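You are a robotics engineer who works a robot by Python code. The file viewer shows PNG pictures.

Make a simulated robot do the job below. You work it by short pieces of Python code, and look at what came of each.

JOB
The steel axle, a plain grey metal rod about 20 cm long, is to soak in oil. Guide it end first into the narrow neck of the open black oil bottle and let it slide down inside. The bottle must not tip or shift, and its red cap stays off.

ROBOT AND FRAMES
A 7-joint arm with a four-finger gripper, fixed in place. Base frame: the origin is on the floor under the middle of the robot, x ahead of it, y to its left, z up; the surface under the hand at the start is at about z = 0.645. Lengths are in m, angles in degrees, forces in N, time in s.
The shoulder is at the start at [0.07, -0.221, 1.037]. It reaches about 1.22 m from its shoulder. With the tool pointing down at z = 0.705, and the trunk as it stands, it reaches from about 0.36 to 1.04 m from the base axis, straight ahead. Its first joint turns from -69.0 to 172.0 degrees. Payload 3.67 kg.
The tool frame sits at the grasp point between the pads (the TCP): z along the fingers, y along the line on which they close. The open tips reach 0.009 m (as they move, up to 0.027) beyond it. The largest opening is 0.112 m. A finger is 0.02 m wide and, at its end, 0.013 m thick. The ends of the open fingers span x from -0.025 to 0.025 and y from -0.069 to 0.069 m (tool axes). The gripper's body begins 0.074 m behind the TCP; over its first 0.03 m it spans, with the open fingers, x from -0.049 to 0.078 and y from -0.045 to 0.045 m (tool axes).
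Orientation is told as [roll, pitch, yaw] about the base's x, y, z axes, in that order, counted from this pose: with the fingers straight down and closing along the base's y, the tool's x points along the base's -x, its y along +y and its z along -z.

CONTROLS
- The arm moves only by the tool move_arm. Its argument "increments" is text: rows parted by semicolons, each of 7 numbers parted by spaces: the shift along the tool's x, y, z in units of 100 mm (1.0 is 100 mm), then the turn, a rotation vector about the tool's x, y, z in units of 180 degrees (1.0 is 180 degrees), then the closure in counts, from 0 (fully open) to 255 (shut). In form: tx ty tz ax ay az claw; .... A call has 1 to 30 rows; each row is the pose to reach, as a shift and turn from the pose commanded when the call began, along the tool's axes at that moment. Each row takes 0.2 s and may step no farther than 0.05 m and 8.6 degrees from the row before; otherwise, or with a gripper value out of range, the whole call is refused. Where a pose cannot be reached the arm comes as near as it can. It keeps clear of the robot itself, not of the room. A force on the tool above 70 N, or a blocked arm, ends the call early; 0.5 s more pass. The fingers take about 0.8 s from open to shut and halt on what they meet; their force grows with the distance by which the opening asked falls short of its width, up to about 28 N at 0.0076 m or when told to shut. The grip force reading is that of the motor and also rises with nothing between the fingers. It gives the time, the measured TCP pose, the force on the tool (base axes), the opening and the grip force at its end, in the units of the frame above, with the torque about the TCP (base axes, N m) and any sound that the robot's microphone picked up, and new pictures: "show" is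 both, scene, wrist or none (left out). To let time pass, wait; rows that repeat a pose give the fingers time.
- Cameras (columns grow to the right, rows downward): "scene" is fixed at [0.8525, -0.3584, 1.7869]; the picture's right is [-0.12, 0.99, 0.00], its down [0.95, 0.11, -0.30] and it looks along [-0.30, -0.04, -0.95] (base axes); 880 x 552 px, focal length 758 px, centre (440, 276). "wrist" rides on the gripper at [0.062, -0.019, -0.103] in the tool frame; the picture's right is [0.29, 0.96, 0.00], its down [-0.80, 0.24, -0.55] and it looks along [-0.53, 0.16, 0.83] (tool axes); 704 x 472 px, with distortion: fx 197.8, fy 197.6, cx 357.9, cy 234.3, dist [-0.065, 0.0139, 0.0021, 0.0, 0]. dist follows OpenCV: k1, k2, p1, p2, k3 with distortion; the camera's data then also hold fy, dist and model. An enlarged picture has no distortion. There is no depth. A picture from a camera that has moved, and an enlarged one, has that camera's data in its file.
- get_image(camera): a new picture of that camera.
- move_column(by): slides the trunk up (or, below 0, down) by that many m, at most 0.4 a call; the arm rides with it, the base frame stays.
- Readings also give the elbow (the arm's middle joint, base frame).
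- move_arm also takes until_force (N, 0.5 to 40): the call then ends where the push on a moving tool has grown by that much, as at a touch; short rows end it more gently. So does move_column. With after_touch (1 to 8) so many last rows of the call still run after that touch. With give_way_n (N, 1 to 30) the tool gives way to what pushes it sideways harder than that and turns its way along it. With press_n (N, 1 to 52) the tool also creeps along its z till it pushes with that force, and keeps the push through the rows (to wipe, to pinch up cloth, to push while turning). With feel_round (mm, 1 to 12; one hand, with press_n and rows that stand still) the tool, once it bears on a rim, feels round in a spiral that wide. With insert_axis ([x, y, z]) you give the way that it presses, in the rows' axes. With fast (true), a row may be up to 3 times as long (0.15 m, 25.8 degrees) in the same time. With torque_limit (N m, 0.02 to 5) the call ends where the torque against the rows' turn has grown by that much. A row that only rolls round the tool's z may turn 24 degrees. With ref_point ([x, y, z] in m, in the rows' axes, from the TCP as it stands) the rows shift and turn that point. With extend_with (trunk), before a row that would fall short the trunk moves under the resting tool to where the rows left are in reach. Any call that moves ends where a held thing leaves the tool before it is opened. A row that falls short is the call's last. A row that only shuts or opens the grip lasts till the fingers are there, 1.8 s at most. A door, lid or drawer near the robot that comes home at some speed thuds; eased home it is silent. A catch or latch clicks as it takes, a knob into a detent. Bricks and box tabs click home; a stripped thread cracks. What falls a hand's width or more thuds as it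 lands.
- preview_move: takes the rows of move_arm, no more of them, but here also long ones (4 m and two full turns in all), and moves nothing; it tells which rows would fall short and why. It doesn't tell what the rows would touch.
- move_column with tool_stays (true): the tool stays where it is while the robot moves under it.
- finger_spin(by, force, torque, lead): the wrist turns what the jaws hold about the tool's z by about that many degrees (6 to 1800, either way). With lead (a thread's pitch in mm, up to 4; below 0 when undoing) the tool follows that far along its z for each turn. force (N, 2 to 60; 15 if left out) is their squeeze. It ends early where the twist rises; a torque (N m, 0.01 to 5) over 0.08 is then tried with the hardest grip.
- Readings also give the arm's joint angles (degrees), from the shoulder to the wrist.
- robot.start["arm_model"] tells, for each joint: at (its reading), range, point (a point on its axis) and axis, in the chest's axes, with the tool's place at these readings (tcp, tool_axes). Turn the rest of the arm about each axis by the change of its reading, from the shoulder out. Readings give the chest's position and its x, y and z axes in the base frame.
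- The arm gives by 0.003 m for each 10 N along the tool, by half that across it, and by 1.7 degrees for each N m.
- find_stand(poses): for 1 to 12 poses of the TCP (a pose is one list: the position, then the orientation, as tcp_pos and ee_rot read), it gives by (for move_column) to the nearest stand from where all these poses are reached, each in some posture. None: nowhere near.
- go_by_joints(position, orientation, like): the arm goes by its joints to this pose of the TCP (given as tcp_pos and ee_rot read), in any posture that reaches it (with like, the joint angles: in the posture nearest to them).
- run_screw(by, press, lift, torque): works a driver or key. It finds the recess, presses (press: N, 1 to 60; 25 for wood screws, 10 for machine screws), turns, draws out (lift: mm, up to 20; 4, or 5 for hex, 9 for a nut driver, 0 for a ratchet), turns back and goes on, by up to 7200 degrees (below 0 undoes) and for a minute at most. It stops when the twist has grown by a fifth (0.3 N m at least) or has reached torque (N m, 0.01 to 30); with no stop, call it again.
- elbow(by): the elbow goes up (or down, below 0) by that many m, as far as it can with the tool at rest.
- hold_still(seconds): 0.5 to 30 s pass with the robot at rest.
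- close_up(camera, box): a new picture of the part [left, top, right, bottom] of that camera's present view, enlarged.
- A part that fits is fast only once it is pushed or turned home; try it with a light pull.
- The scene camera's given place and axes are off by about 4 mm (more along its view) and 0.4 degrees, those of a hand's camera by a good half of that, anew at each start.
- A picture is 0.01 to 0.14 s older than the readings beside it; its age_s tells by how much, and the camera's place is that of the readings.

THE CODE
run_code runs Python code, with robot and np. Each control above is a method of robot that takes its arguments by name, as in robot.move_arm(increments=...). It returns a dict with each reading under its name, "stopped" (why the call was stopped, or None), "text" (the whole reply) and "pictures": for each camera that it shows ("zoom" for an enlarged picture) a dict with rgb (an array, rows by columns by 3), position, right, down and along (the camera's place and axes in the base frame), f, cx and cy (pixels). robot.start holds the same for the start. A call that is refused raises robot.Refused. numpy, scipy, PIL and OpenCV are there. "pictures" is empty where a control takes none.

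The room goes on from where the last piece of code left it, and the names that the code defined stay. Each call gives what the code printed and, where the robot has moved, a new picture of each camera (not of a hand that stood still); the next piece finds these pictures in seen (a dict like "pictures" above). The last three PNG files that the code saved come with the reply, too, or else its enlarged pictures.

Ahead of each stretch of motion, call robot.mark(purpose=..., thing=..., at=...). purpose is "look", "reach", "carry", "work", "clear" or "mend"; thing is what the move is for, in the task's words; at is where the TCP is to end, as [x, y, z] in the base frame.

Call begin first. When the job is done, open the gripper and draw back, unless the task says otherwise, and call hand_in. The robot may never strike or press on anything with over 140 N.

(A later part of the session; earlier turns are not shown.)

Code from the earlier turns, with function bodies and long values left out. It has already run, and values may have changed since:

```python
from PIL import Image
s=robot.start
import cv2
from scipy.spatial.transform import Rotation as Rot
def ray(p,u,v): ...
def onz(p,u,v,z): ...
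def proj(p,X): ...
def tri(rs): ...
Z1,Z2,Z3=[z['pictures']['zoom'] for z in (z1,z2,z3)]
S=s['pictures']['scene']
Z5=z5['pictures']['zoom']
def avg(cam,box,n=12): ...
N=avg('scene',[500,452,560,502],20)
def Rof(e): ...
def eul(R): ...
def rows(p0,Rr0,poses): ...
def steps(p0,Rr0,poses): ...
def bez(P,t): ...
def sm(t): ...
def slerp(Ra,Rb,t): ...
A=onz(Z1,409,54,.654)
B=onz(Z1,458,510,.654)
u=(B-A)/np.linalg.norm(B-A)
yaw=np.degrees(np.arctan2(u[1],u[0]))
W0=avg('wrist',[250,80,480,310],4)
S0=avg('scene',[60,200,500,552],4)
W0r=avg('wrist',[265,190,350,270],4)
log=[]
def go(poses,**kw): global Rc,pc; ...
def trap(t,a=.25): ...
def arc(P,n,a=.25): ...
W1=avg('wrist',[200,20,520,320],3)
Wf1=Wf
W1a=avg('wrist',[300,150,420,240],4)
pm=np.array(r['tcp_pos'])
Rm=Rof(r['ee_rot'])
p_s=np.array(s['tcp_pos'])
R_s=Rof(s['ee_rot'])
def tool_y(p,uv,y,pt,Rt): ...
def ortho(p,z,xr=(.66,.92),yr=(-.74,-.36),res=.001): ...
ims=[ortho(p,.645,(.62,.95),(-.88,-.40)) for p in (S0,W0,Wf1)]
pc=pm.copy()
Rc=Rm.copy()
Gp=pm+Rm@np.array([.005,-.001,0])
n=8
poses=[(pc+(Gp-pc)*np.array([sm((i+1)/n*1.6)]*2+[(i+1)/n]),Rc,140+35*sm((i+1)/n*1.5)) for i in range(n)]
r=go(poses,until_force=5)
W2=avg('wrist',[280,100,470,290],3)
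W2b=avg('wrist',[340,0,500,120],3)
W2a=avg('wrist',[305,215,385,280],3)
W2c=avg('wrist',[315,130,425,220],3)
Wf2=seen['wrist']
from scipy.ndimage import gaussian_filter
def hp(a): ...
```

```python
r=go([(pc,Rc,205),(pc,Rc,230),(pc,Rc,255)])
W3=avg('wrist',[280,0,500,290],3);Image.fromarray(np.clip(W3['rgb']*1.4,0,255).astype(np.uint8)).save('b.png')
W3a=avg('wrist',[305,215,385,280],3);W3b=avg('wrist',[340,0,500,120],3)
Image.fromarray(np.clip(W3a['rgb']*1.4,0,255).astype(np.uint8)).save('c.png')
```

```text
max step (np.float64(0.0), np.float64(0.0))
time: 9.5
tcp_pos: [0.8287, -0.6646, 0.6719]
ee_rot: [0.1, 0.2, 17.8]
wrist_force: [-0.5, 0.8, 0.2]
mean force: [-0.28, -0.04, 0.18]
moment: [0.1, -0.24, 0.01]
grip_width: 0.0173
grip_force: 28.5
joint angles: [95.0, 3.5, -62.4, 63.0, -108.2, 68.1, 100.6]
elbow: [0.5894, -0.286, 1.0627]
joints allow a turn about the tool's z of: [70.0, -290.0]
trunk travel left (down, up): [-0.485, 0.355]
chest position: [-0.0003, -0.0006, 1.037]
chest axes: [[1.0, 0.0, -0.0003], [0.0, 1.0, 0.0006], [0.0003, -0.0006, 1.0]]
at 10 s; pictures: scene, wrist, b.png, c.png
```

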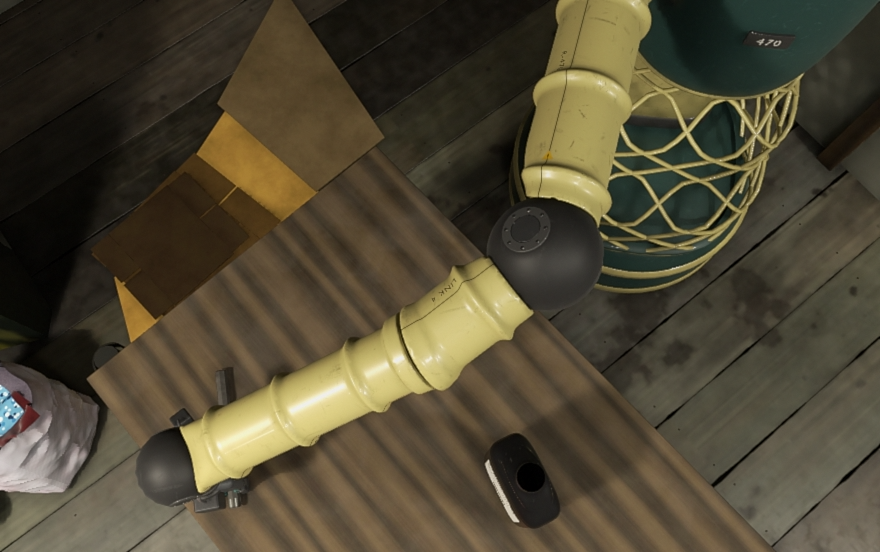

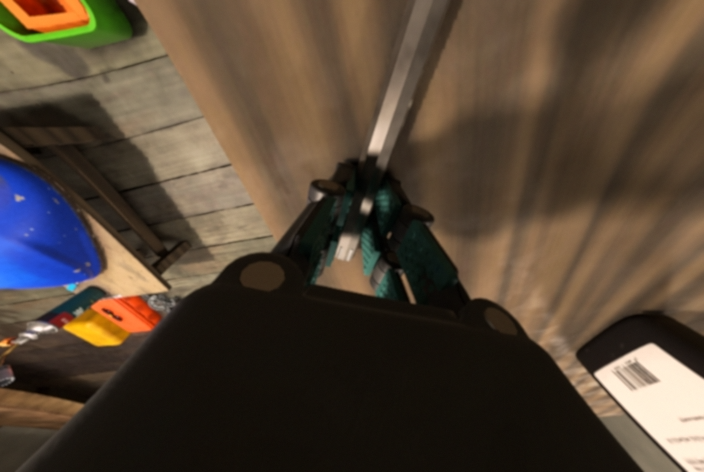

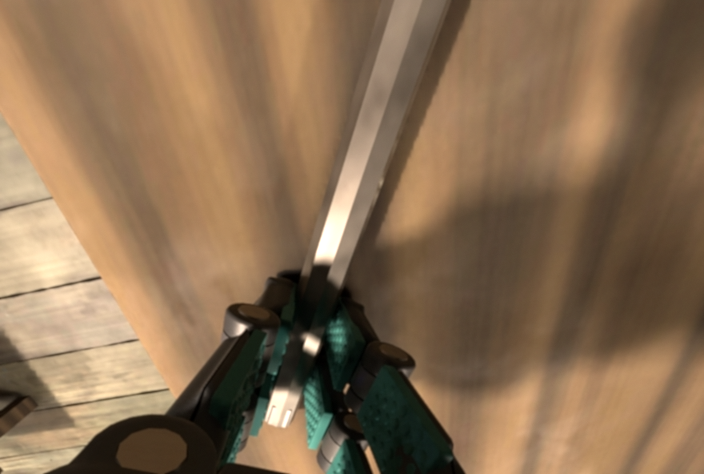

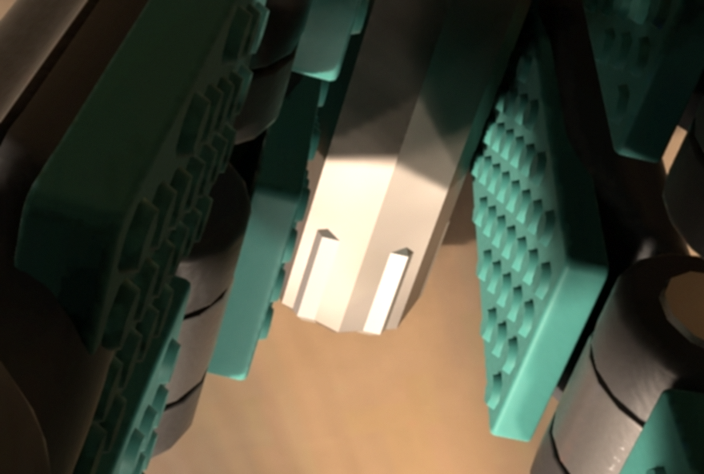

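```python
robot.mark(purpose='carry',thing='steel axle',at=[.775,-.253,1.05])
poses=[(pc+[0,0,h],Rc,255) for h in (.004,.014,.028,.04)]
r=go(poses)
W4=avg('wrist',[280,0,500,290],3)
W4a=avg('wrist',[305,215,385,280],3);W4b=avg('wrist',[340,0,500,120],3)
Image.fromarray(np.clip(np.hstack([W3a['rgb'],W4a['rgb']])*1.2,0,255).astype(np.uint8)).save('b.png')
Image.fromarray(np.clip(np.hstack([W3b['rgb'],W4b['rgb']])*1.4,0,255).astype(np.uint8)).save('c.png')
```

```text
max step (np.float64(0.014000000000000012), np.float64(0.0))
time: 10.8
tcp_pos: [0.8298, -0.6659, 0.7127]
ee_rot: [0.2, -0.2, 17.8]
wrist_force: [0.4, -0.3, -3.6]
moment: [0.07, -0.2, 0.03]
grip_width: 0.0173
grip_force: 28.0
joint angles: [97.6, 2.8, -63.8, 64.5, -109.1, 70.0, 99.9]
elbow: [0.586, -0.283, 1.0905]
joints allow a turn about the tool's z of: [70.0, -290.0]
trunk travel left (down, up): [-0.485, 0.355]
chest position: [0.0009, -0.002, 1.0368]
chest axes: [[1.0, 0.0, -0.0008], [0.0, 1.0, 0.0011], [0.0008, -0.0011, 1.0]]
at 11 s; pictures: scene, wrist, b.png, c.png
```

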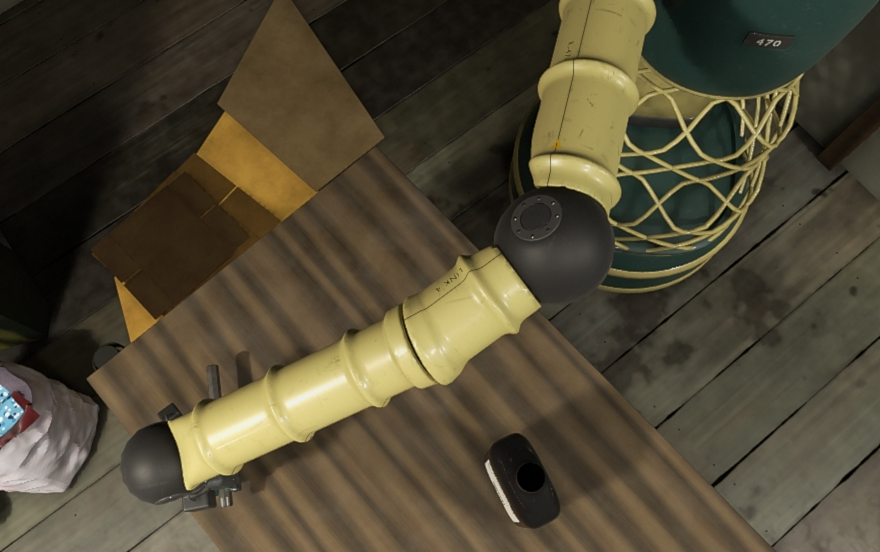

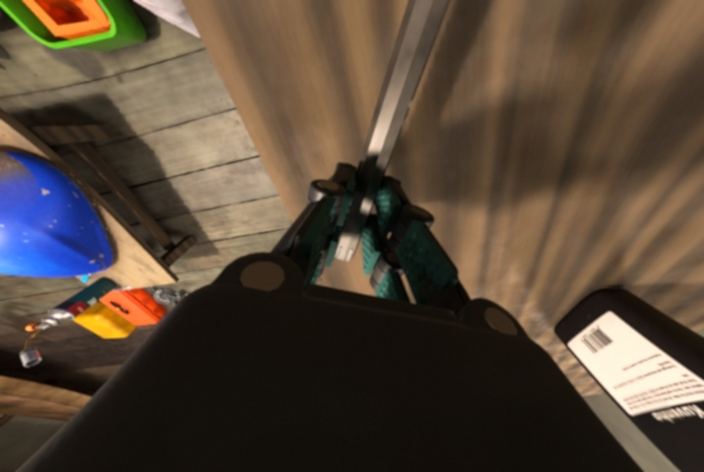

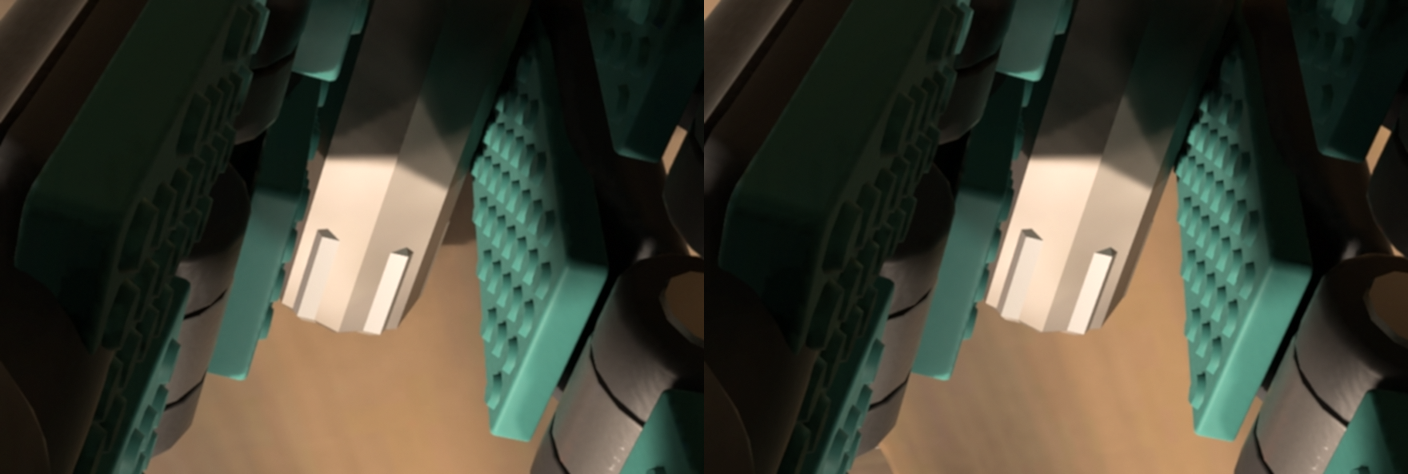

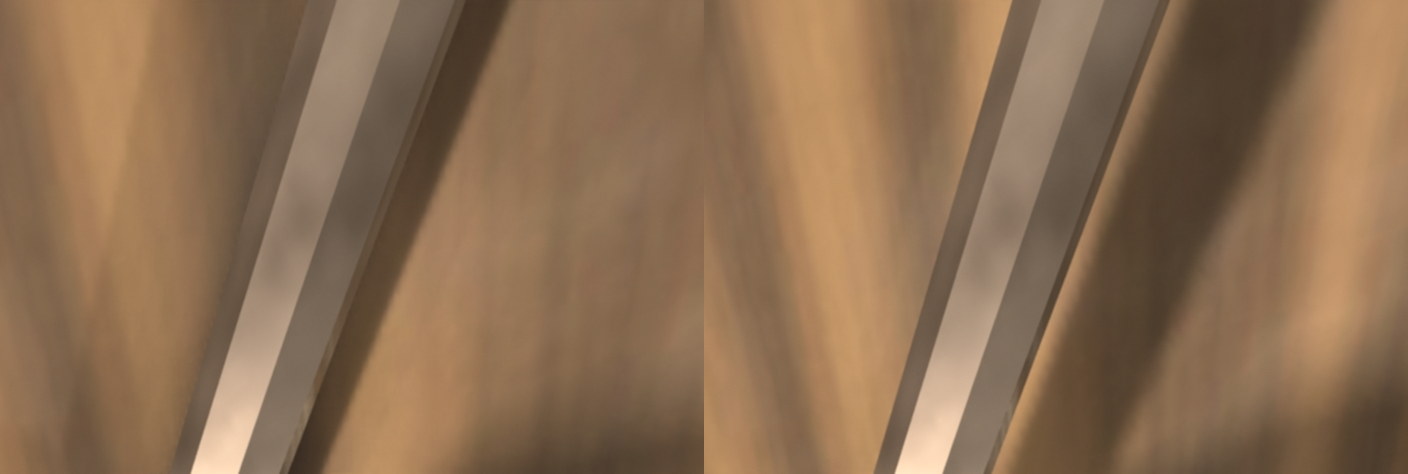

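```python
S4=avg('scene',[150,340,280,520],3);r4=r
AM=s['arm_model']
def fk(q):
    T=np.eye(4);pts=[];axs=[]
    for i in range(7):
        p=np.array(AM['point'][i]);a=np.array(AM['axis'][i]);a/=np.linalg.norm(a)
        pts.append(T[:3,:3]@p+T[:3,3]);axs.append(T[:3,:3]@a)
        M=np.eye(4);M[:3,:3]=Rot.from_rotvec(a*np.radians(q[i]-AM['at'][i])).as_matrix();M[:3,3]=p-M[:3,:3]@p;T=T@M
    c=np.array([0,0,1.037])
    return T[:3,:3]@AM['tcp']+T[:3,3]+c,T[:3,:3]@np.array(AM['tool_axes']).T,np.array(pts)+c,np.array(axs)
def ik(q,p,R):
    q=np.array(q,float)
    for _ in range(60):
        P_,R_,pts,axs=fk(q);e=np.r_[p-P_,.3*Rot.from_matrix(R@R_.T).as_rotvec()]
        J=np.vstack([np.cross(axs,P_-pts).T,.3*axs.T]);q+=np.degrees(J.T@np.linalg.solve(J@J.T+1e-4*np.eye(6),e))*.5
    return q
tipT=np.array([.156,0,.0185]);neck=np.array([.796,-.258,.87])
def carry(fy,n=22):
    Rf=Rof([0,-90,fy]);end=neck+[0,0,.035]-Rf@tipT
    C=[pc,pc+[0,0,.17],end+[-.02,-.26,0.0],end]
    P=arc(C,n,1e-3)
    return [(P[i],slerp(Rc,Rf,min(1,(i+1)/n/.95)),255) for i in range(n)]
for fy in (0,-20):
    q=r['joint angles'];print(fy)
    for p,R,c in carry(fy):
        q=ik(q,p,R)
        cam=dict(Wf1);cam['position']=p+R@[.062,-.019,-.103]
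        for k in('right','down','along'):cam[k]=R@Rm.T@Wf1[k]
        print(p,np.round(eul(R)),np.round(q),'elb',fk(q)[2][3].round(2),'tip',(p+R@tipT).round(3),proj(cam,neck).round())
```

```text
0
[ 0.8294 -0.6638  0.7404] [-1. -4. 17.] [ 101.    2.  -63.   68. -107.   68.   97.] elb [ 0.58 -0.27  1.12] tip [ 0.682 -0.709  0.71 ] [1352.  916.]
[ 0.8277 -0.6601  0.7674] [-1. -9. 17.] [ 104.    1.  -62.   72. -104.   67.   94.] elb [ 0.58 -0.27  1.14] tip [ 0.683 -0.704  0.726] [905. 588.]
[ 0.8252 -0.6541  0.7939] [ -2. -13.  16.] [ 107.    0.  -62.   76. -101.   66.   91.] elb [ 0.57 -0.26  1.17] tip [ 0.683 -0.695  0.741] [752. 470.]
[ 0.8219 -0.6459  0.8197] [ -2. -17.  15.] [110.  -1. -61.  80. -98.  64.  88.] elb [ 0.56 -0.25  1.2 ] tip [ 0.684 -0.685  0.756] [684. 411.]
[ 0.8181 -0.6356  0.8447] [ -3. -21.  15.] [113.  -2. -60.  84. -95.  63.  85.] elb [ 0.55 -0.24  1.23] tip [ 0.685 -0.672  0.77 ] [647. 373.]
[ 0.8139 -0.6234  0.8687] [ -3. -26.  14.] [117.  -3. -59.  88. -92.  62.  82.] elb [ 0.54 -0.23  1.25] tip [ 0.686 -0.658  0.784] [625. 343.]
[ 0.8094 -0.6093  0.8916] [ -4. -30.  14.] [120.  -4. -58.  92. -88.  62.  79.] elb [ 0.53 -0.21  1.28] tip [ 0.688 -0.641  0.798] [610. 317.]
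[ 0.8048 -0.5935  0.9133] [ -4. -34.  14.] [123.  -5. -57.  96. -84.  61.  76.] elb [ 0.52 -0.2   1.3 ] tip [ 0.69  -0.623  0.81 ] [600. 294.]
[ 0.8003 -0.576   0.9338] [ -5. -39.  13.] [125.  -7. -56. 100. -80.  61.  73.] elb [ 0.51 -0.19  1.32] tip [ 0.693 -0.603  0.822] [593. 271.]
[ 0.7958 -0.557   0.9528] [ -5. -43.  13.] [128.  -9. -55. 103. -75.  61.  70.] elb [ 0.49 -0.17  1.34] tip [ 0.697 -0.581  0.833] [588. 249.]
[ 0.7915 -0.5367  0.9705] [ -5. -47.  12.] [130. -10. -54. 107. -71.  61.  67.] elb [ 0.48 -0.16  1.35] tip [ 0.702 -0.558  0.843] [586. 227.]
[ 0.7876 -0.515   0.9866] [ -6. -52.  12.] [132. -12. -53. 110. -66.  62.  64.] elb [ 0.47 -0.14  1.37] tip [ 0.707 -0.534  0.853] [586. 204.]
[ 0.784  -0.4923  1.0012] [ -6. -56.  12.] [134. -14. -52. 114. -60.  62.  62.] elb [ 0.45 -0.12  1.38] tip [ 0.714 -0.509  0.862] [588. 180.]
[ 0.7809 -0.4685  1.0142] [ -7. -60.  11.] [135. -16. -50. 117. -54.  64.  59.] elb [ 0.44 -0.1   1.38] tip [ 0.721 -0.483  0.87 ] [591. 153.]
[ 0.7783 -0.4438  1.0256] [ -7. -65.  11.] [137. -19. -48. 120. -48.  65.  57.] elb [ 0.43 -0.08  1.39] tip [ 0.729 -0.456  0.877] [597. 123.]
[ 0.7763 -0.4184  1.0353] [ -7. -69.  11.] [138. -21. -47. 122. -42.  66.  55.] elb [ 0.42 -0.06  1.39] tip [ 0.738 -0.428  0.883] [605.  87.]
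[ 0.7749 -0.3924  1.0434] [ -8. -73.  10.] [138. -24. -45. 125. -36.  68.  54.] elb [ 0.41 -0.04  1.38] tip [ 0.748 -0.4    0.889] [619.  40.]
[ 0.7742 -0.366   1.0499] [ -8. -77.  10.] [139. -26. -42. 127. -29.  69.  52.] elb [ 0.4  -0.01  1.38] tip [ 0.759 -0.371  0.894] [646. -30.]
[ 0.774  -0.3391  1.0549] [ -8. -82.  10.] [139. -29. -40. 128. -22.  71.  51.] elb [0.4  0.01 1.37] tip [ 0.77  -0.342  0.898] [ 714. -172.]
[ 0.7746 -0.3121  1.0583] [ -9. -86.   9.] [139. -32. -38. 129. -14.  72.  50.] elb [0.39 0.04 1.36] tip [ 0.783 -0.314  0.901] [ 953. -633.]
solution.py:74: UserWarning: Gimbal lock detected. Setting third angle to zero since it is not possible to uniquely determine all angles.
[ 0.7757 -0.2849  1.0604] [  0. -90.   0.] [139. -35. -35. 130.  -7.  73.  50.] elb [0.38 0.06 1.35] tip [ 0.794 -0.285  0.904] [ 2089. -3169.]
[ 0.7775 -0.258   1.061 ] [  0. -90.   0.] [140. -38. -33. 130.  -5.  71.  50.] elb [0.36 0.08 1.34] tip [ 0.796 -0.258  0.905] [ 2663. -6646.]
-20
[ 0.8294 -0.6637  0.7406] [-1. -4. 16.] [ 101.    2.  -63.   69. -107.   68.   98.] elb [ 0.58 -0.27  1.12] tip [ 0.682 -0.708  0.711] [1596. 1075.]
[ 0.8277 -0.6598  0.7678] [-3. -8. 15.] [ 104.    0.  -63.   73. -104.   66.   96.] elb [ 0.58 -0.26  1.14] tip [ 0.682 -0.7    0.727] [1083.  696.]
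[ 0.8252 -0.6536  0.7944] [ -4. -13.  14.] [ 107.   -1.  -62.   77. -101.   63.   93.] elb [ 0.57 -0.24  1.17] tip [ 0.682 -0.691  0.742] [878. 540.]
[ 0.822  -0.645   0.8203] [ -5. -17.  13.] [110.  -2. -62.  82. -97.  62.  91.] elb [ 0.57 -0.23  1.2 ] tip [ 0.682 -0.679  0.758] [781. 459.]
[ 0.8182 -0.6343  0.8453] [ -6. -21.  12.] [113.  -4. -61.  86. -94.  60.  88.] elb [ 0.56 -0.22  1.22] tip [ 0.682 -0.665  0.772] [729. 409.]
[ 0.814  -0.6216  0.8693] [ -7. -25.  11.] [116.  -6. -60.  90. -90.  58.  86.] elb [ 0.55 -0.2   1.25] tip [ 0.684 -0.649  0.786] [700. 372.]
[ 0.8097 -0.607   0.8921] [ -8. -30.  10.] [119.  -8. -60.  95. -85.  57.  83.] elb [ 0.53 -0.18  1.27] tip [ 0.685 -0.631  0.799] [682. 342.]
[ 0.8052 -0.5908  0.9138] [ -9. -34.   9.] [121. -10. -59.  99. -81.  55.  80.] elb [ 0.52 -0.16  1.29] tip [ 0.688 -0.612  0.812] [672. 316.]
[ 0.8007 -0.5729  0.9341] [-10. -38.   8.] [124. -12. -58. 103. -75.  54.  77.] elb [ 0.51 -0.14  1.31] tip [ 0.691 -0.591  0.823] [666. 291.]
[ 0.7963 -0.5535  0.9531] [-11. -43.   7.] [126. -14. -57. 106. -70.  54.  75.] elb [ 0.5  -0.12  1.32] tip [ 0.695 -0.57   0.834] [665. 266.]
[ 0.7921 -0.5328  0.9707] [-12. -47.   6.] [128. -17. -56. 110. -64.  54.  72.] elb [ 0.48 -0.1   1.33] tip [ 0.7   -0.547  0.844] [667. 241.]
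[ 0.7883 -0.5109  0.9867] [-12. -51.   5.] [129. -20. -56. 114. -58.  54.  70.] elb [ 0.47 -0.07  1.34] tip [ 0.705 -0.523  0.854] [671. 214.]
[ 0.7848 -0.4878  1.0012] [-13. -56.   5.] [130. -23. -55. 117. -51.  54.  68.] elb [ 0.46 -0.05  1.34] tip [ 0.712 -0.498  0.862] [680. 184.]
[ 0.7818 -0.4638  1.0141] [-14. -60.   4.] [131. -26. -54. 120. -44.  54.  67.] elb [ 0.45 -0.02  1.33] tip [ 0.719 -0.472  0.87 ] [693. 150.]
[ 0.7793 -0.4389  1.0255] [-15. -64.   3.] [131. -30. -53. 122. -38.  54.  66.] elb [0.43 0.01 1.33] tip [ 0.728 -0.446  0.877] [712. 107.]
[ 0.7773 -0.4132  1.0352] [-15. -69.   2.] [131. -34. -52. 125. -31.  54.  65.] elb [0.42 0.05 1.31] tip [ 0.737 -0.42   0.883] [744.  50.]
[ 0.776  -0.387   1.0433] [-16. -73.   2.] [131. -38. -52. 126. -23.  54.  65.] elb [0.41 0.08 1.3 ] tip [ 0.747 -0.393  0.889] [801. -39.]
[ 0.7752 -0.3604  1.0498] [-17. -77.   1.] [130. -42. -51. 128. -16.  53.  65.] elb [0.39 0.11 1.28] tip [ 0.758 -0.366  0.894] [ 921. -211.]
[ 0.7751 -0.3334  1.0548] [-18. -82.   0.] [129. -47. -50. 129.  -8.  52.  65.] elb [0.38 0.14 1.26] tip [ 0.77  -0.339  0.898] [1219. -646.]
[ 0.7757 -0.3061  1.0583] [-18. -86.  -0.] [128. -51. -50. 129.  -0.  50.  65.] elb [0.36 0.17 1.23] tip [ 0.782 -0.312  0.901] [ 2118. -2159.]
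[ 0.7768 -0.2788  1.0603] [-20. -90.   0.] [127. -56. -50. 129.   7.  47.  64.] elb [0.34 0.19 1.21] tip [ 0.794 -0.285  0.904] [ 4621. -7973.]
[ 0.7786 -0.2517  1.061 ] [-20. -90.   0.] [127. -59. -49. 128.   8.  44.  65.] elb [0.32 0.21 1.2 ] tip [ 0.796 -0.258  0.905] [ 2663. -6646.]
at 11 s; pictures: 095_zoom.png, 096_zoom.png, 097_zoom.png
```

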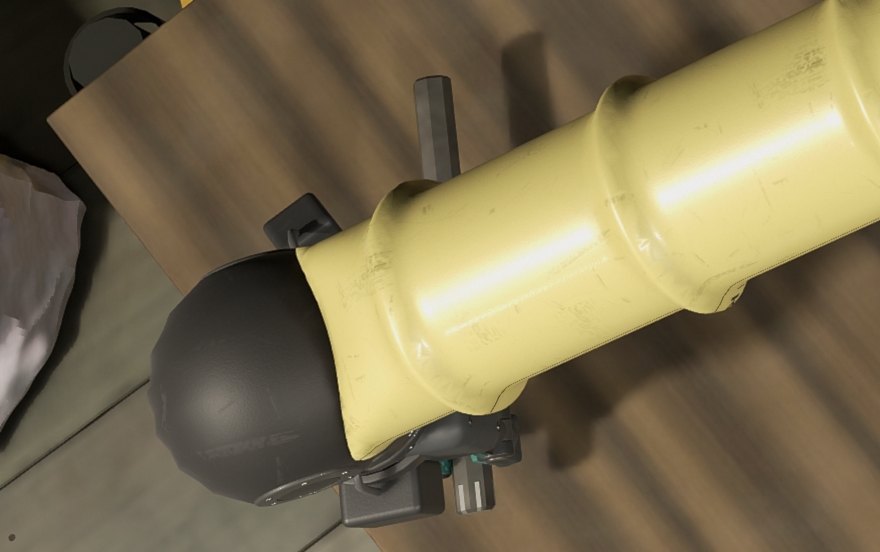

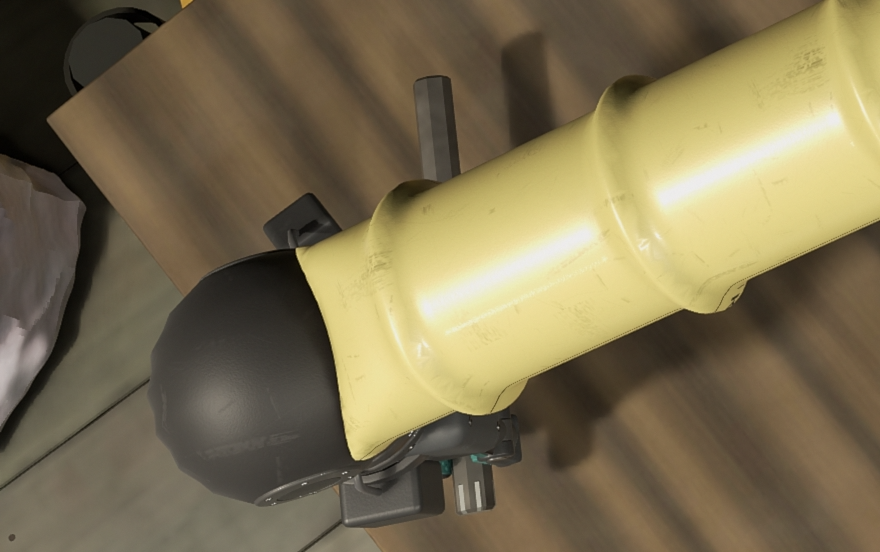

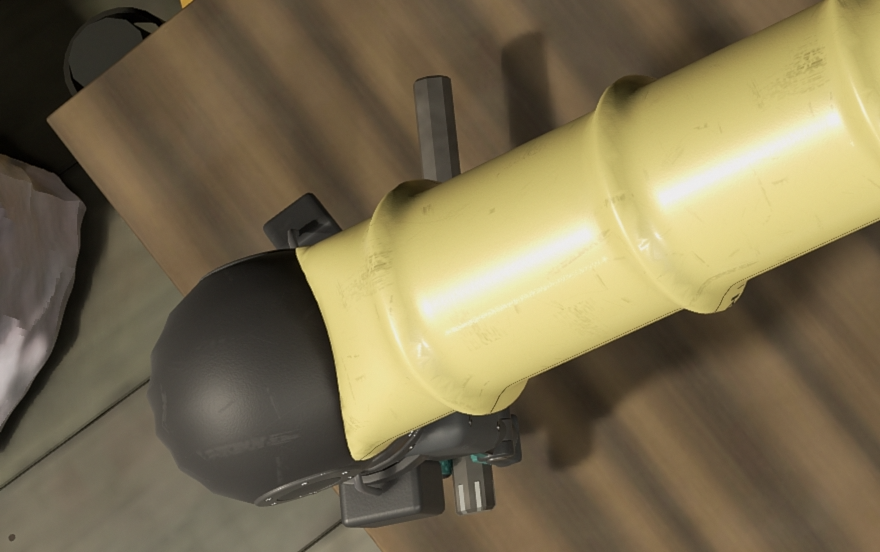

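```python
full=carry(0,220);k=150;n=16
poses=[full[max(0,int(round(trap((i+1)/n,.2)*k))-1)] for i in range(n)]
print(robot.preview_move(increments=rows(pc,Rc,poses))['text'])
r=go(poses);r5=r
Wf5=seen['wrist'];uv=proj(Wf5,neck);print(uv)
W5=avg('wrist',[int(uv[0]-45),int(uv[1]-35),int(uv[0]+45),int(uv[1]+35)],6)
Image.fromarray(np.clip((W5['rgb']/255)**.55*330,0,255).astype(np.uint8)).save('b.png')
uv=proj(S,np.array(r['tcp_pos'])+Rof(r['ee_rot'])@[.04,0,0])
S5=avg('scene',[int(uv[0]-70),int(uv[1]-70),int(uv[0]+70),int(uv[1]+70)],4)
Image.fromarray(np.clip((S5['rgb']/255)**.7*330,0,255).astype(np.uint8)).save('c.png')
```

```text
every row is in reach
max step (np.float64(0.032725810159283567), np.float64(5.2462118387285885))
time: 12.8
tcp_pos: [0.8177, -0.6373, 0.833]
ee_rot: [-2.7, -20.1, 15.1]
wrist_force: [0.6, -0.2, -0.3]
moment: [-0.05, 0.0, 0.0]
grip_width: 0.0
grip_force: 22.8
joint angles: [112.9, -1.2, -59.7, 83.4, -96.4, 62.8, 86.0]
elbow: [0.555, -0.2424, 1.2212]
joints allow a turn about the tool's z of: [80.0, -290.0]
trunk travel left (down, up): [-0.485, 0.355]
chest position: [0.0017, -0.0006, 1.0372]
chest axes: [[1.0, 0.0, -0.0003], [0.0, 1.0, 0.0], [0.0003, 0.0, 1.0]]
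heard: thud
stopped in row 6: the held thing left the tool; the commanded pose is now the measured one
[3018.2414 2163.7374]
Traceback (most recent call last):
  File "code13", line 7, in <module>
    W5=avg('wrist',[int(uv[0]-45),int(uv[1]-35),int(uv[0]+45),int(uv[1]+35)],6)
  File "code3", line 5, in avg
    z=robot.close_up(camera=cam,box=box)['pictures']['zoom'];acc=acc+z['rgb'].astype(float)
      ~~~~~~~~~~~~~~^^^^^^^^^^^^^^^^^^^^
Refused: 2973 is not a number from 0 to 704
at 13 s; pictures: scene, wrist
```

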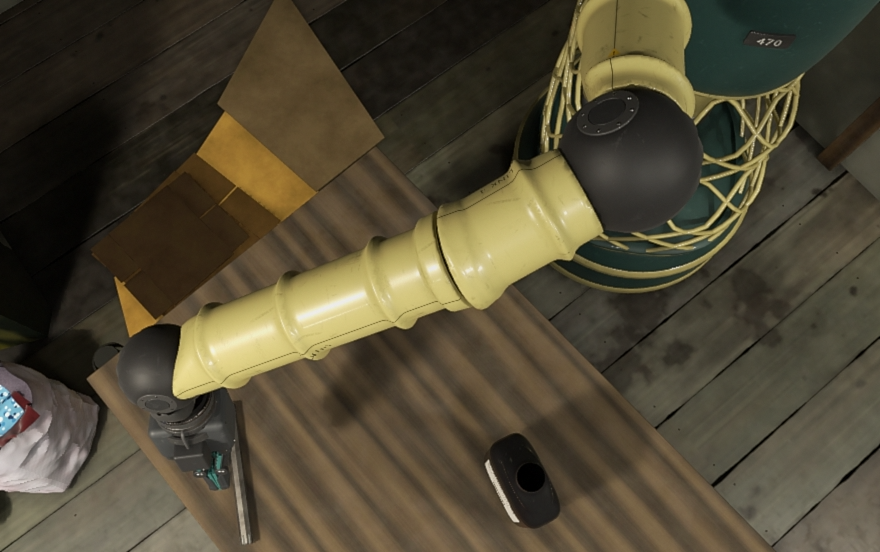

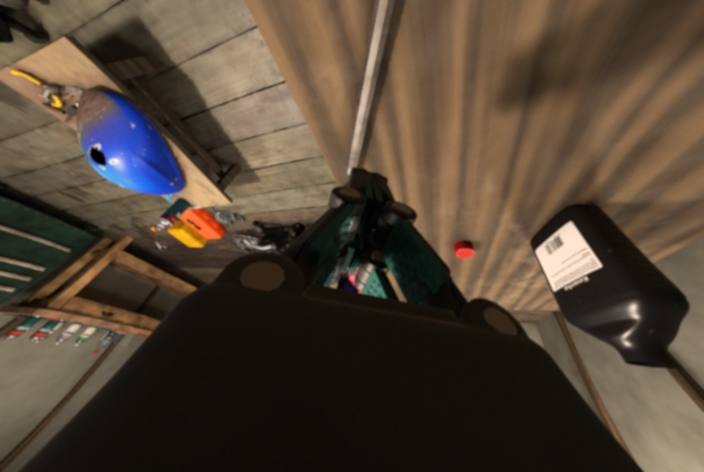

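```python
Wf5=seen['wrist']
W5=avg('wrist',[600,305,700,385],6)
Image.fromarray(np.clip((W5['rgb']/255)**.55*330,0,255).astype(np.uint8)).save('b.png')
S5=avg('scene',[150,392,320,552],4)
Image.fromarray(np.clip((S5['rgb']/255)**.7*330,0,255).astype(np.uint8)).save('c.png')
W5r=avg('wrist',[270,0,470,200],4)
Image.fromarray(np.clip((W5r['rgb']/255)**.7*300,0,255).astype(np.uint8)).save('d.png')
print(robot.get_image(camera='scene')['text'])
```

```text
taken
at 13 s; pictures: b.png, c.png, d.png
```

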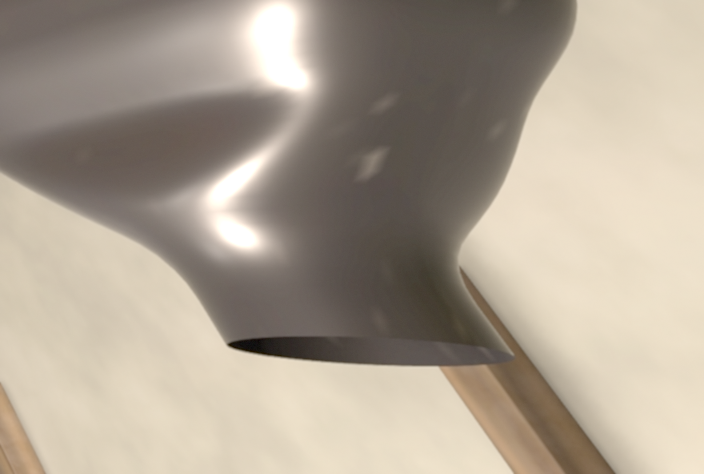

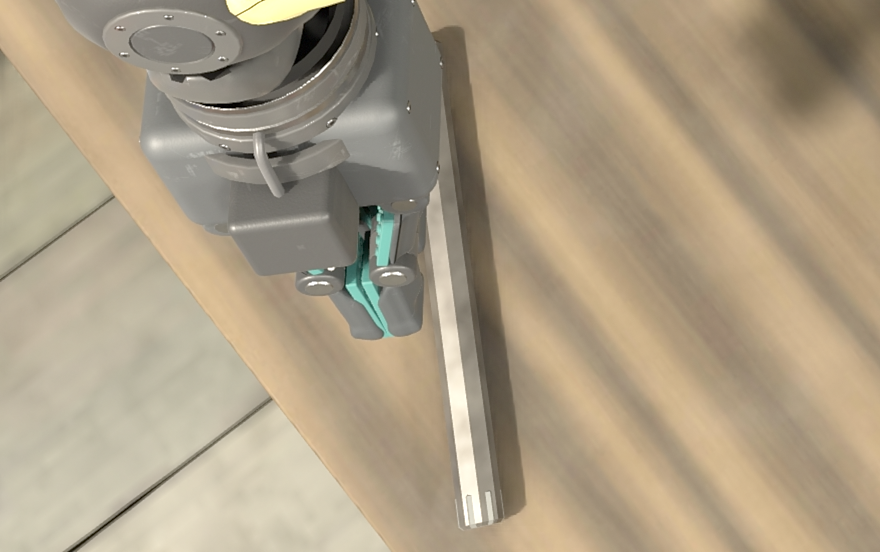

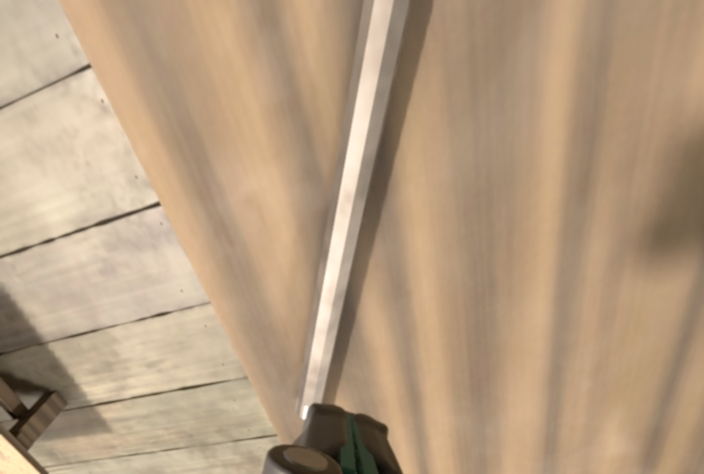

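```python
o,d1=ray(W5,227,345);o,d2=ray(W5,515,357);dn=(d1+d2)/np.linalg.norm(d1+d2)
X,e=tri([(o,dn),ray(N,451.5,281)]);print('neck',X,e,'dia',np.linalg.norm(d1-d2)*np.linalg.norm(X-o))
B2=onz(S5,480,525,.654);M2=onz(S5,448,230,.654);u2=(B2-M2)/np.linalg.norm(B2-M2);print(B2,M2,np.degrees(np.arctan2(u2[1],u2[0])))
a=onz(W5r,386,2,.654);b=onz(W5r,314,400,.654);print(a,b,np.degrees(np.arctan2(*(b-a)[1::-1])))
print('old',B,A, 'grasp',log[2]['tcp_pos'], (B-log[2]['tcp_pos'])@u, np.cross(u,np.array(log[2]['tcp_pos'])-B)[2])
print('edge',onz(S5,388,550,.645),onz(S5,0,25,.645))
print(np.cross(u2,a-B2)[2],np.cross(u2,b-B2)[2])
```

```text
neck [ 0.793  -0.2553  0.8501] [np.float64(0.002223540754173066), np.float64(0.002223540754173103)] dia 0.03418868946812464
[ 0.9211 -0.6248  0.654 ] [ 0.8071 -0.661   0.654 ] 17.627631184435955
[ 0.7387 -0.686   0.654 ] [ 0.9002 -0.6276  0.654 ] 19.853137373229217
old [ 0.8743 -0.6503  0.654 ] [ 0.6836 -0.7113  0.654 ] grasp [0.8287, -0.6646, 0.6719] 0.04775964074302145 0.0002568574781717757
edge [ 0.9356 -0.6625  0.645 ] [ 0.7441 -0.8744  0.645 ]
-0.0030842325144336963 0.0035863820151553574
at 13 s; pictures: none, as the robot has not moved
```

```python
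def rect(p,c,yawd,z=.654,L=.13,Wd=.025,res=.0002):
    ux=np.array([np.cos(np.radians(yawd)),np.sin(np.radians(yawd)),0]);uy=np.array([-ux[1],ux[0],0])
    a,b=np.meshgrid(np.arange(-L,L,res),np.arange(-Wd,Wd,res))
    X=np.array([c[0],c[1],z])+a[...,None]*ux+b[...,None]*uy
    uv=proj(p,X).astype(np.float32);im=cv2.remap(p['rgb'].astype(np.float32),uv[...,0],uv[...,1],cv2.INTER_LINEAR)
    im=np.clip((im/255)**.7*320,0,255).astype(np.uint8)
    for y in(-.009,.009): im[int((y+Wd)/res),::6]=[255,0,0]
    for x in(-.1,0,.1): im[::4,int((x+L)/res)]=[255,0,0]
    return im
y2=19.5;u2=np.array([np.cos(np.radians(y2)),np.sin(np.radians(y2)),0]);C2=B2-.1*u2
Image.fromarray(np.vstack([rect(S5,C2,y2),rect(W5r,C2,y2),rect(Z1,(A+B)/2,yaw),rect(W1,(A+B)/2,yaw)])).save('b.png');print(C2)
```

```text
[ 0.8268 -0.6582  0.654 ]
at 13 s; pictures: b.png
```

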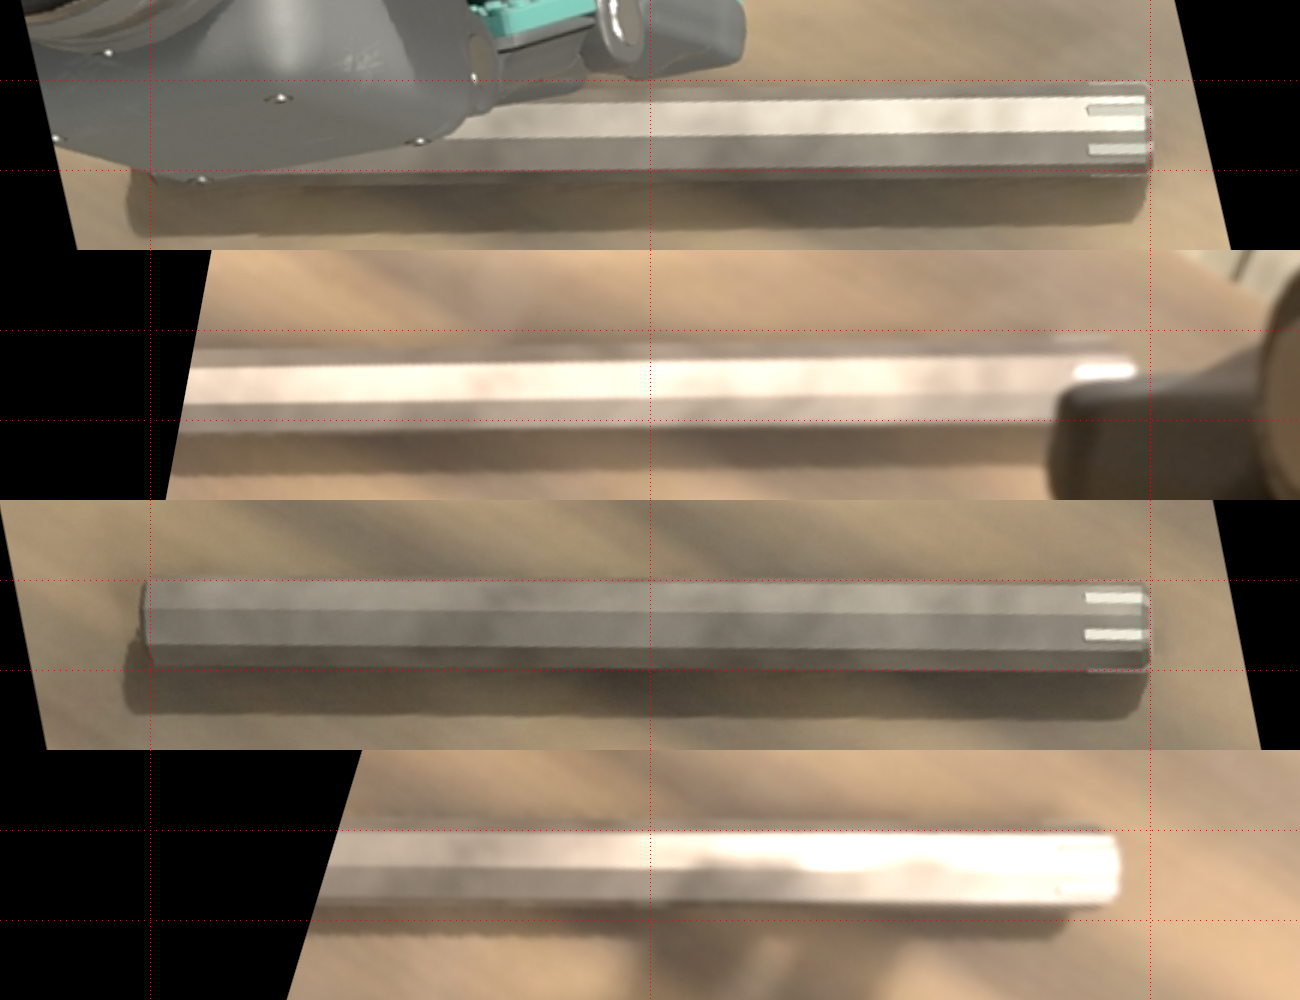

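```python
y2=18.8;u2=np.array([np.cos(np.radians(y2)),np.sin(np.radians(y2)),0]);v2=np.array([-u2[1],u2[0],0])
G2=C2-0.001*u2+0.002*v2;G2[2]=.674
robot.mark(purpose='mend',thing='steel axle',at=[G2[0],G2[1],.672])
Rg2=Rof([0,0,y2]);n=12
P=arc([pc,pc+(G2-pc)*[.7,.7,.35],G2+[0,0,.05],G2],n,.35)
poses=[(P[i],slerp(Rc,Rg2,sm((i+1)/n/.7)),255-85*sm((i+1)/n/.4)) for i in range(n)]
r=go(poses)
W6=avg('wrist',[270,0,500,300],3);Image.fromarray(np.clip(W6['rgb']*1.4,0,255).astype(np.uint8)).save('b.png')
W6c=avg('wrist',[315,130,425,220],3);Image.fromarray(np.clip((W6c['rgb']/255)**.55*330,0,255).astype(np.uint8)).save('c.png')
Image.fromarray(np.vstack([rect(seen0,pp,yy) for seen0,pp,yy in [(W6,r['tcp_pos'],r['ee_rot'][2]),(W3,log[2]['tcp_pos'],17.8)]])).save('d.png')
```

```text
max step (np.float64(0.020611899295212406), np.float64(3.6591950962314814))
time: 15.6
tcp_pos: [0.8269, -0.6564, 0.6745]
ee_rot: [0.1, -0.1, 18.9]
wrist_force: [-0.4, -0.2, -0.3]
moment: [0.0, -0.01, -0.02]
grip_width: 0.0371
grip_force: 0.1
joint angles: [95.6, 2.6, -62.1, 64.9, -107.9, 67.4, 98.6]
elbow: [0.5866, -0.2777, 1.0711]
joints allow a turn about the tool's z of: [70.0, -290.0]
trunk travel left (down, up): [-0.485, 0.355]
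chest position: [0.0017, -0.001, 1.0371]
chest axes: [[1.0, 0.0, -0.0003], [0.0, 1.0, 0.0005], [0.0003, -0.0005, 1.0]]
at 16 s; pictures: scene, wrist, b.png, c.png, d.png
```

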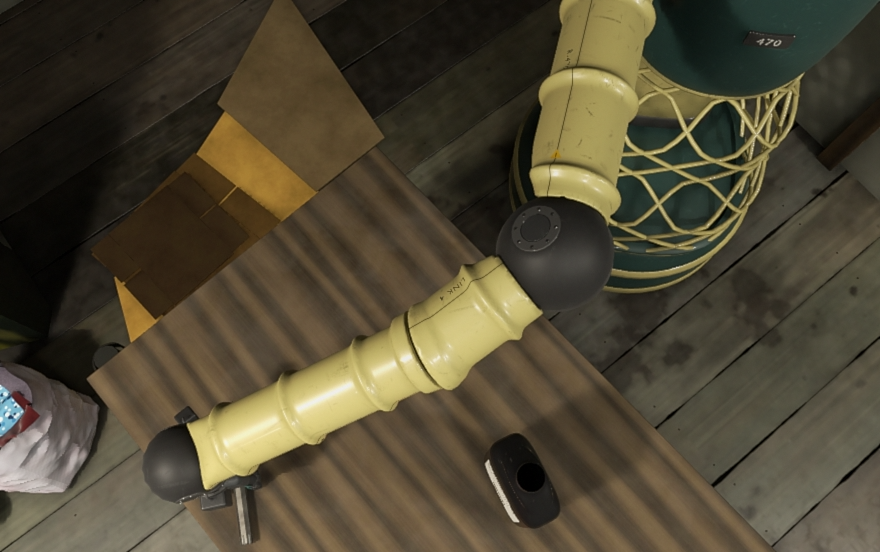

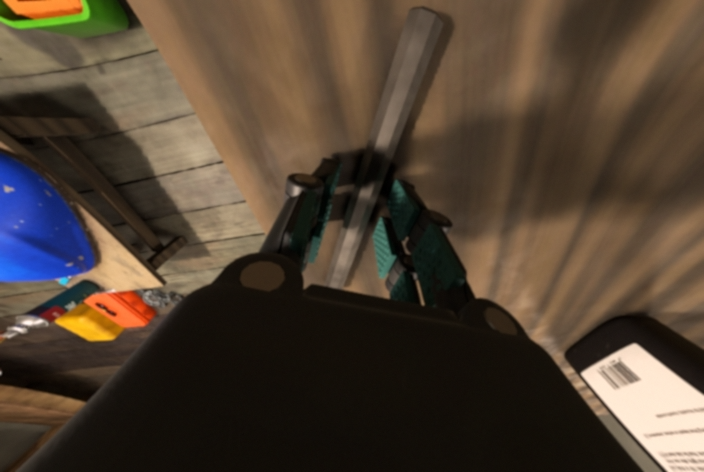

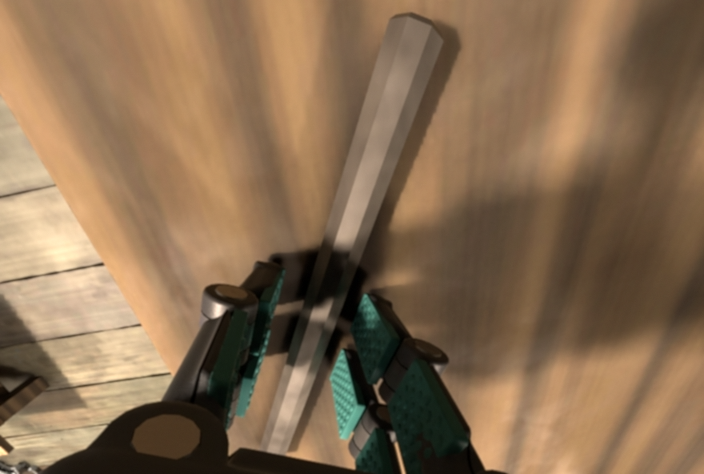

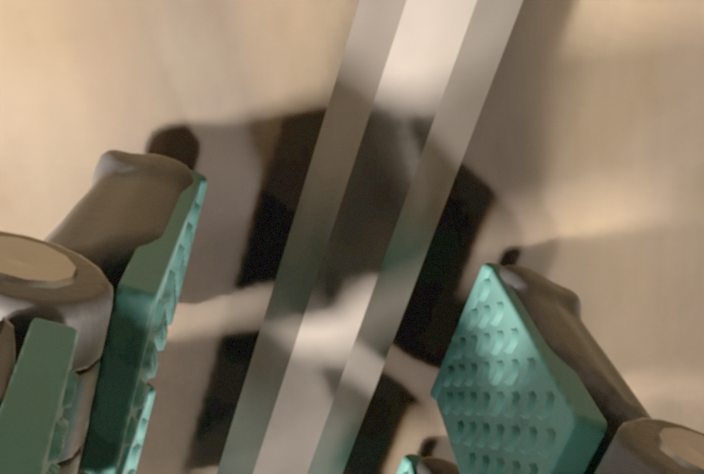

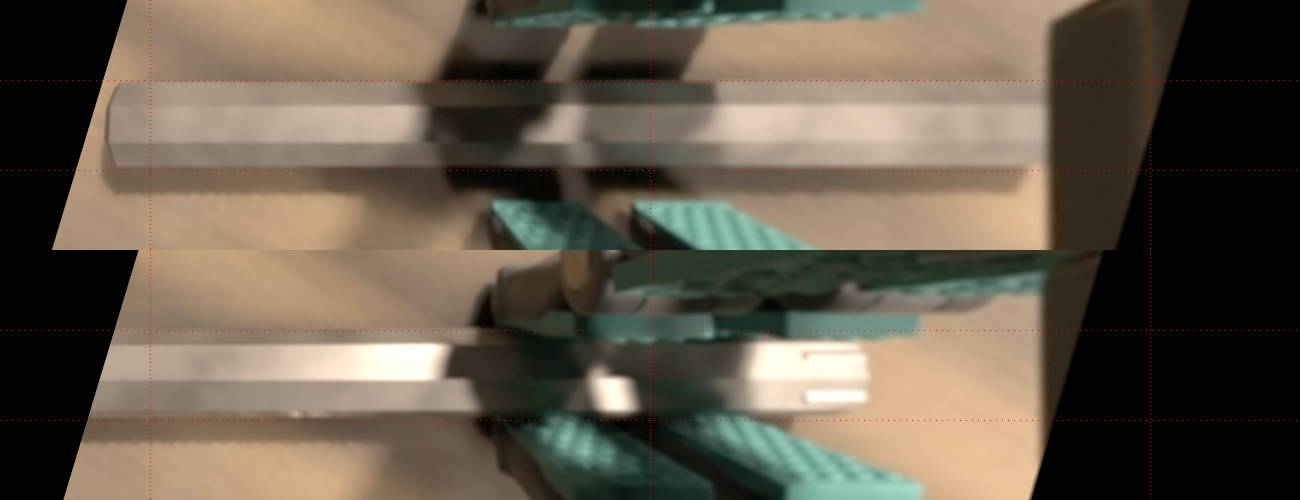

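```python
pc=np.array(r['tcp_pos']);Rc=Rof(r['ee_rot'])
hs=[.0015,.003,.004,.005,.006,.007,.008,.009]
poses=[(pc-[0,0,h],Rc,185) for h in hs]
r=go(poses,until_force=2.5)
W7c=avg('wrist',[315,130,425,220],3);Image.fromarray(np.clip((W7c['rgb']/255)**.55*330,0,255).astype(np.uint8)).save('c.png')
```

```text
max step (np.float64(0.0015000000000000568), np.float64(0.0))
time: 16.7
tcp_pos: [0.8273, -0.6573, 0.6721]
ee_rot: [0.1, -0.1, 18.9]
wrist_force: [0.3, -0.6, 1.4]
moment: [-0.01, -0.01, 0.01]
grip_width: 0.0312
grip_force: 0.1
joint angles: [95.4, 2.6, -62.0, 64.8, -107.9, 67.4, 98.6]
elbow: [0.5873, -0.2789, 1.0683]
joints allow a turn about the tool's z of: [70.0, -290.0]
trunk travel left (down, up): [-0.485, 0.355]
chest position: [0.0017, -0.0011, 1.0371]
chest axes: [[1.0, 0.0, -0.0003], [0.0, 1.0, 0.0006], [0.0003, -0.0006, 1.0]]
stopped in row 3: the force on the tool changed by as much as was asked; the commanded pose now lies on the row's line, as far along as the tool got
at 17 s; pictures: scene, wrist, c.png
```

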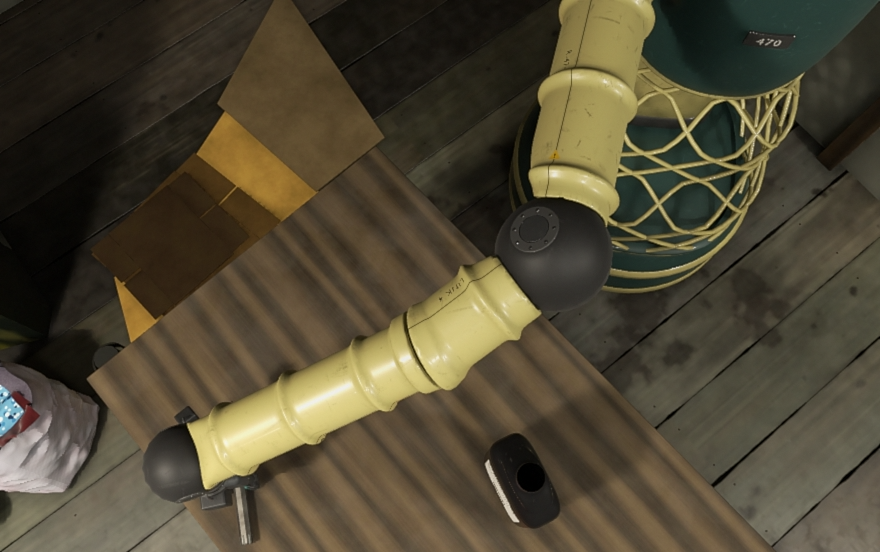

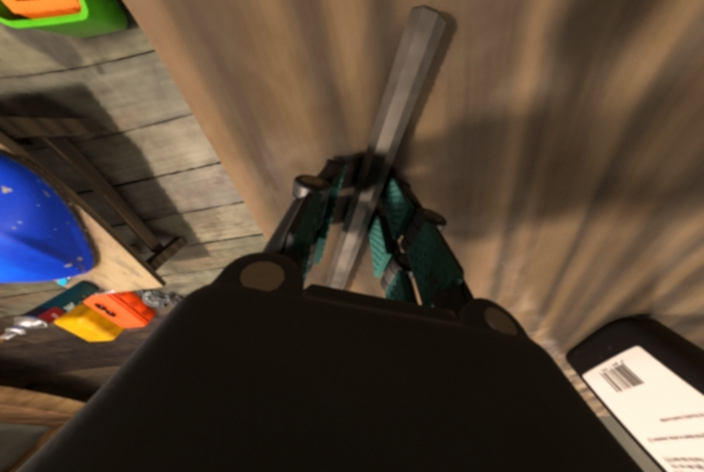

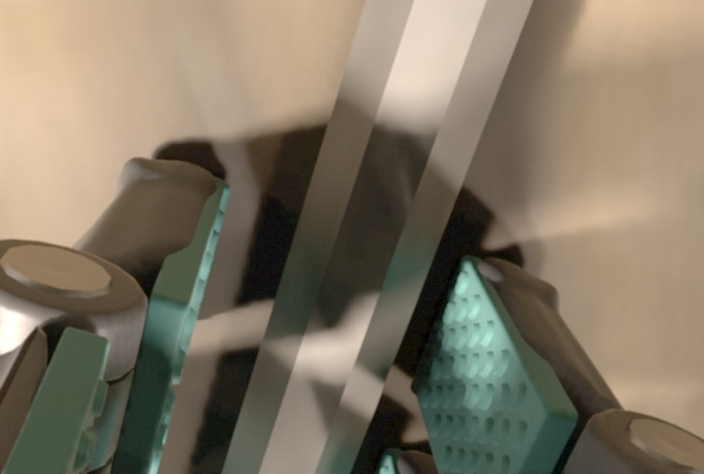

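```python
pq=pc+[0,0,.0005]+Rc@[0,.0005,0]
r=go([(pq,Rc,205),(pq,Rc,230),(pq,Rc,255)]);r8=r
W8=avg('wrist',[270,0,500,300],3);Image.fromarray(np.clip(W8['rgb']*1.4,0,255).astype(np.uint8)).save('b.png')
W8b=avg('wrist',[375,0,475,70],3)
S8=avg('scene',[190,465,300,552],4);Image.fromarray(np.clip((S8['rgb']/255)**.7*330,0,255).astype(np.uint8)).save('c.png')
```

```text
max step (np.float64(0.0007077235779975786), np.float64(0.0))
time: 17.9
tcp_pos: [0.8266, -0.6562, 0.6725]
ee_rot: [0.3, -0.1, 19.0]
wrist_force: [-1.3, -0.5, 0.0]
mean force: [-0.51, 0.03, 0.88]
moment: [0.09, -0.16, 0.06]
grip_width: 0.0176
grip_force: 28.1
joint angles: [95.5, 2.6, -62.0, 64.7, -107.9, 67.6, 98.6]
elbow: [0.5873, -0.2789, 1.0683]
joints allow a turn about the tool's z of: [70.0, -290.0]
trunk travel left (down, up): [-0.485, 0.355]
chest position: [0.0018, -0.0011, 1.0371]
chest axes: [[1.0, 0.0, -0.0004], [0.0, 1.0, 0.0006], [0.0004, -0.0006, 1.0]]
at 18 s; pictures: scene, wrist, b.png, c.png
```

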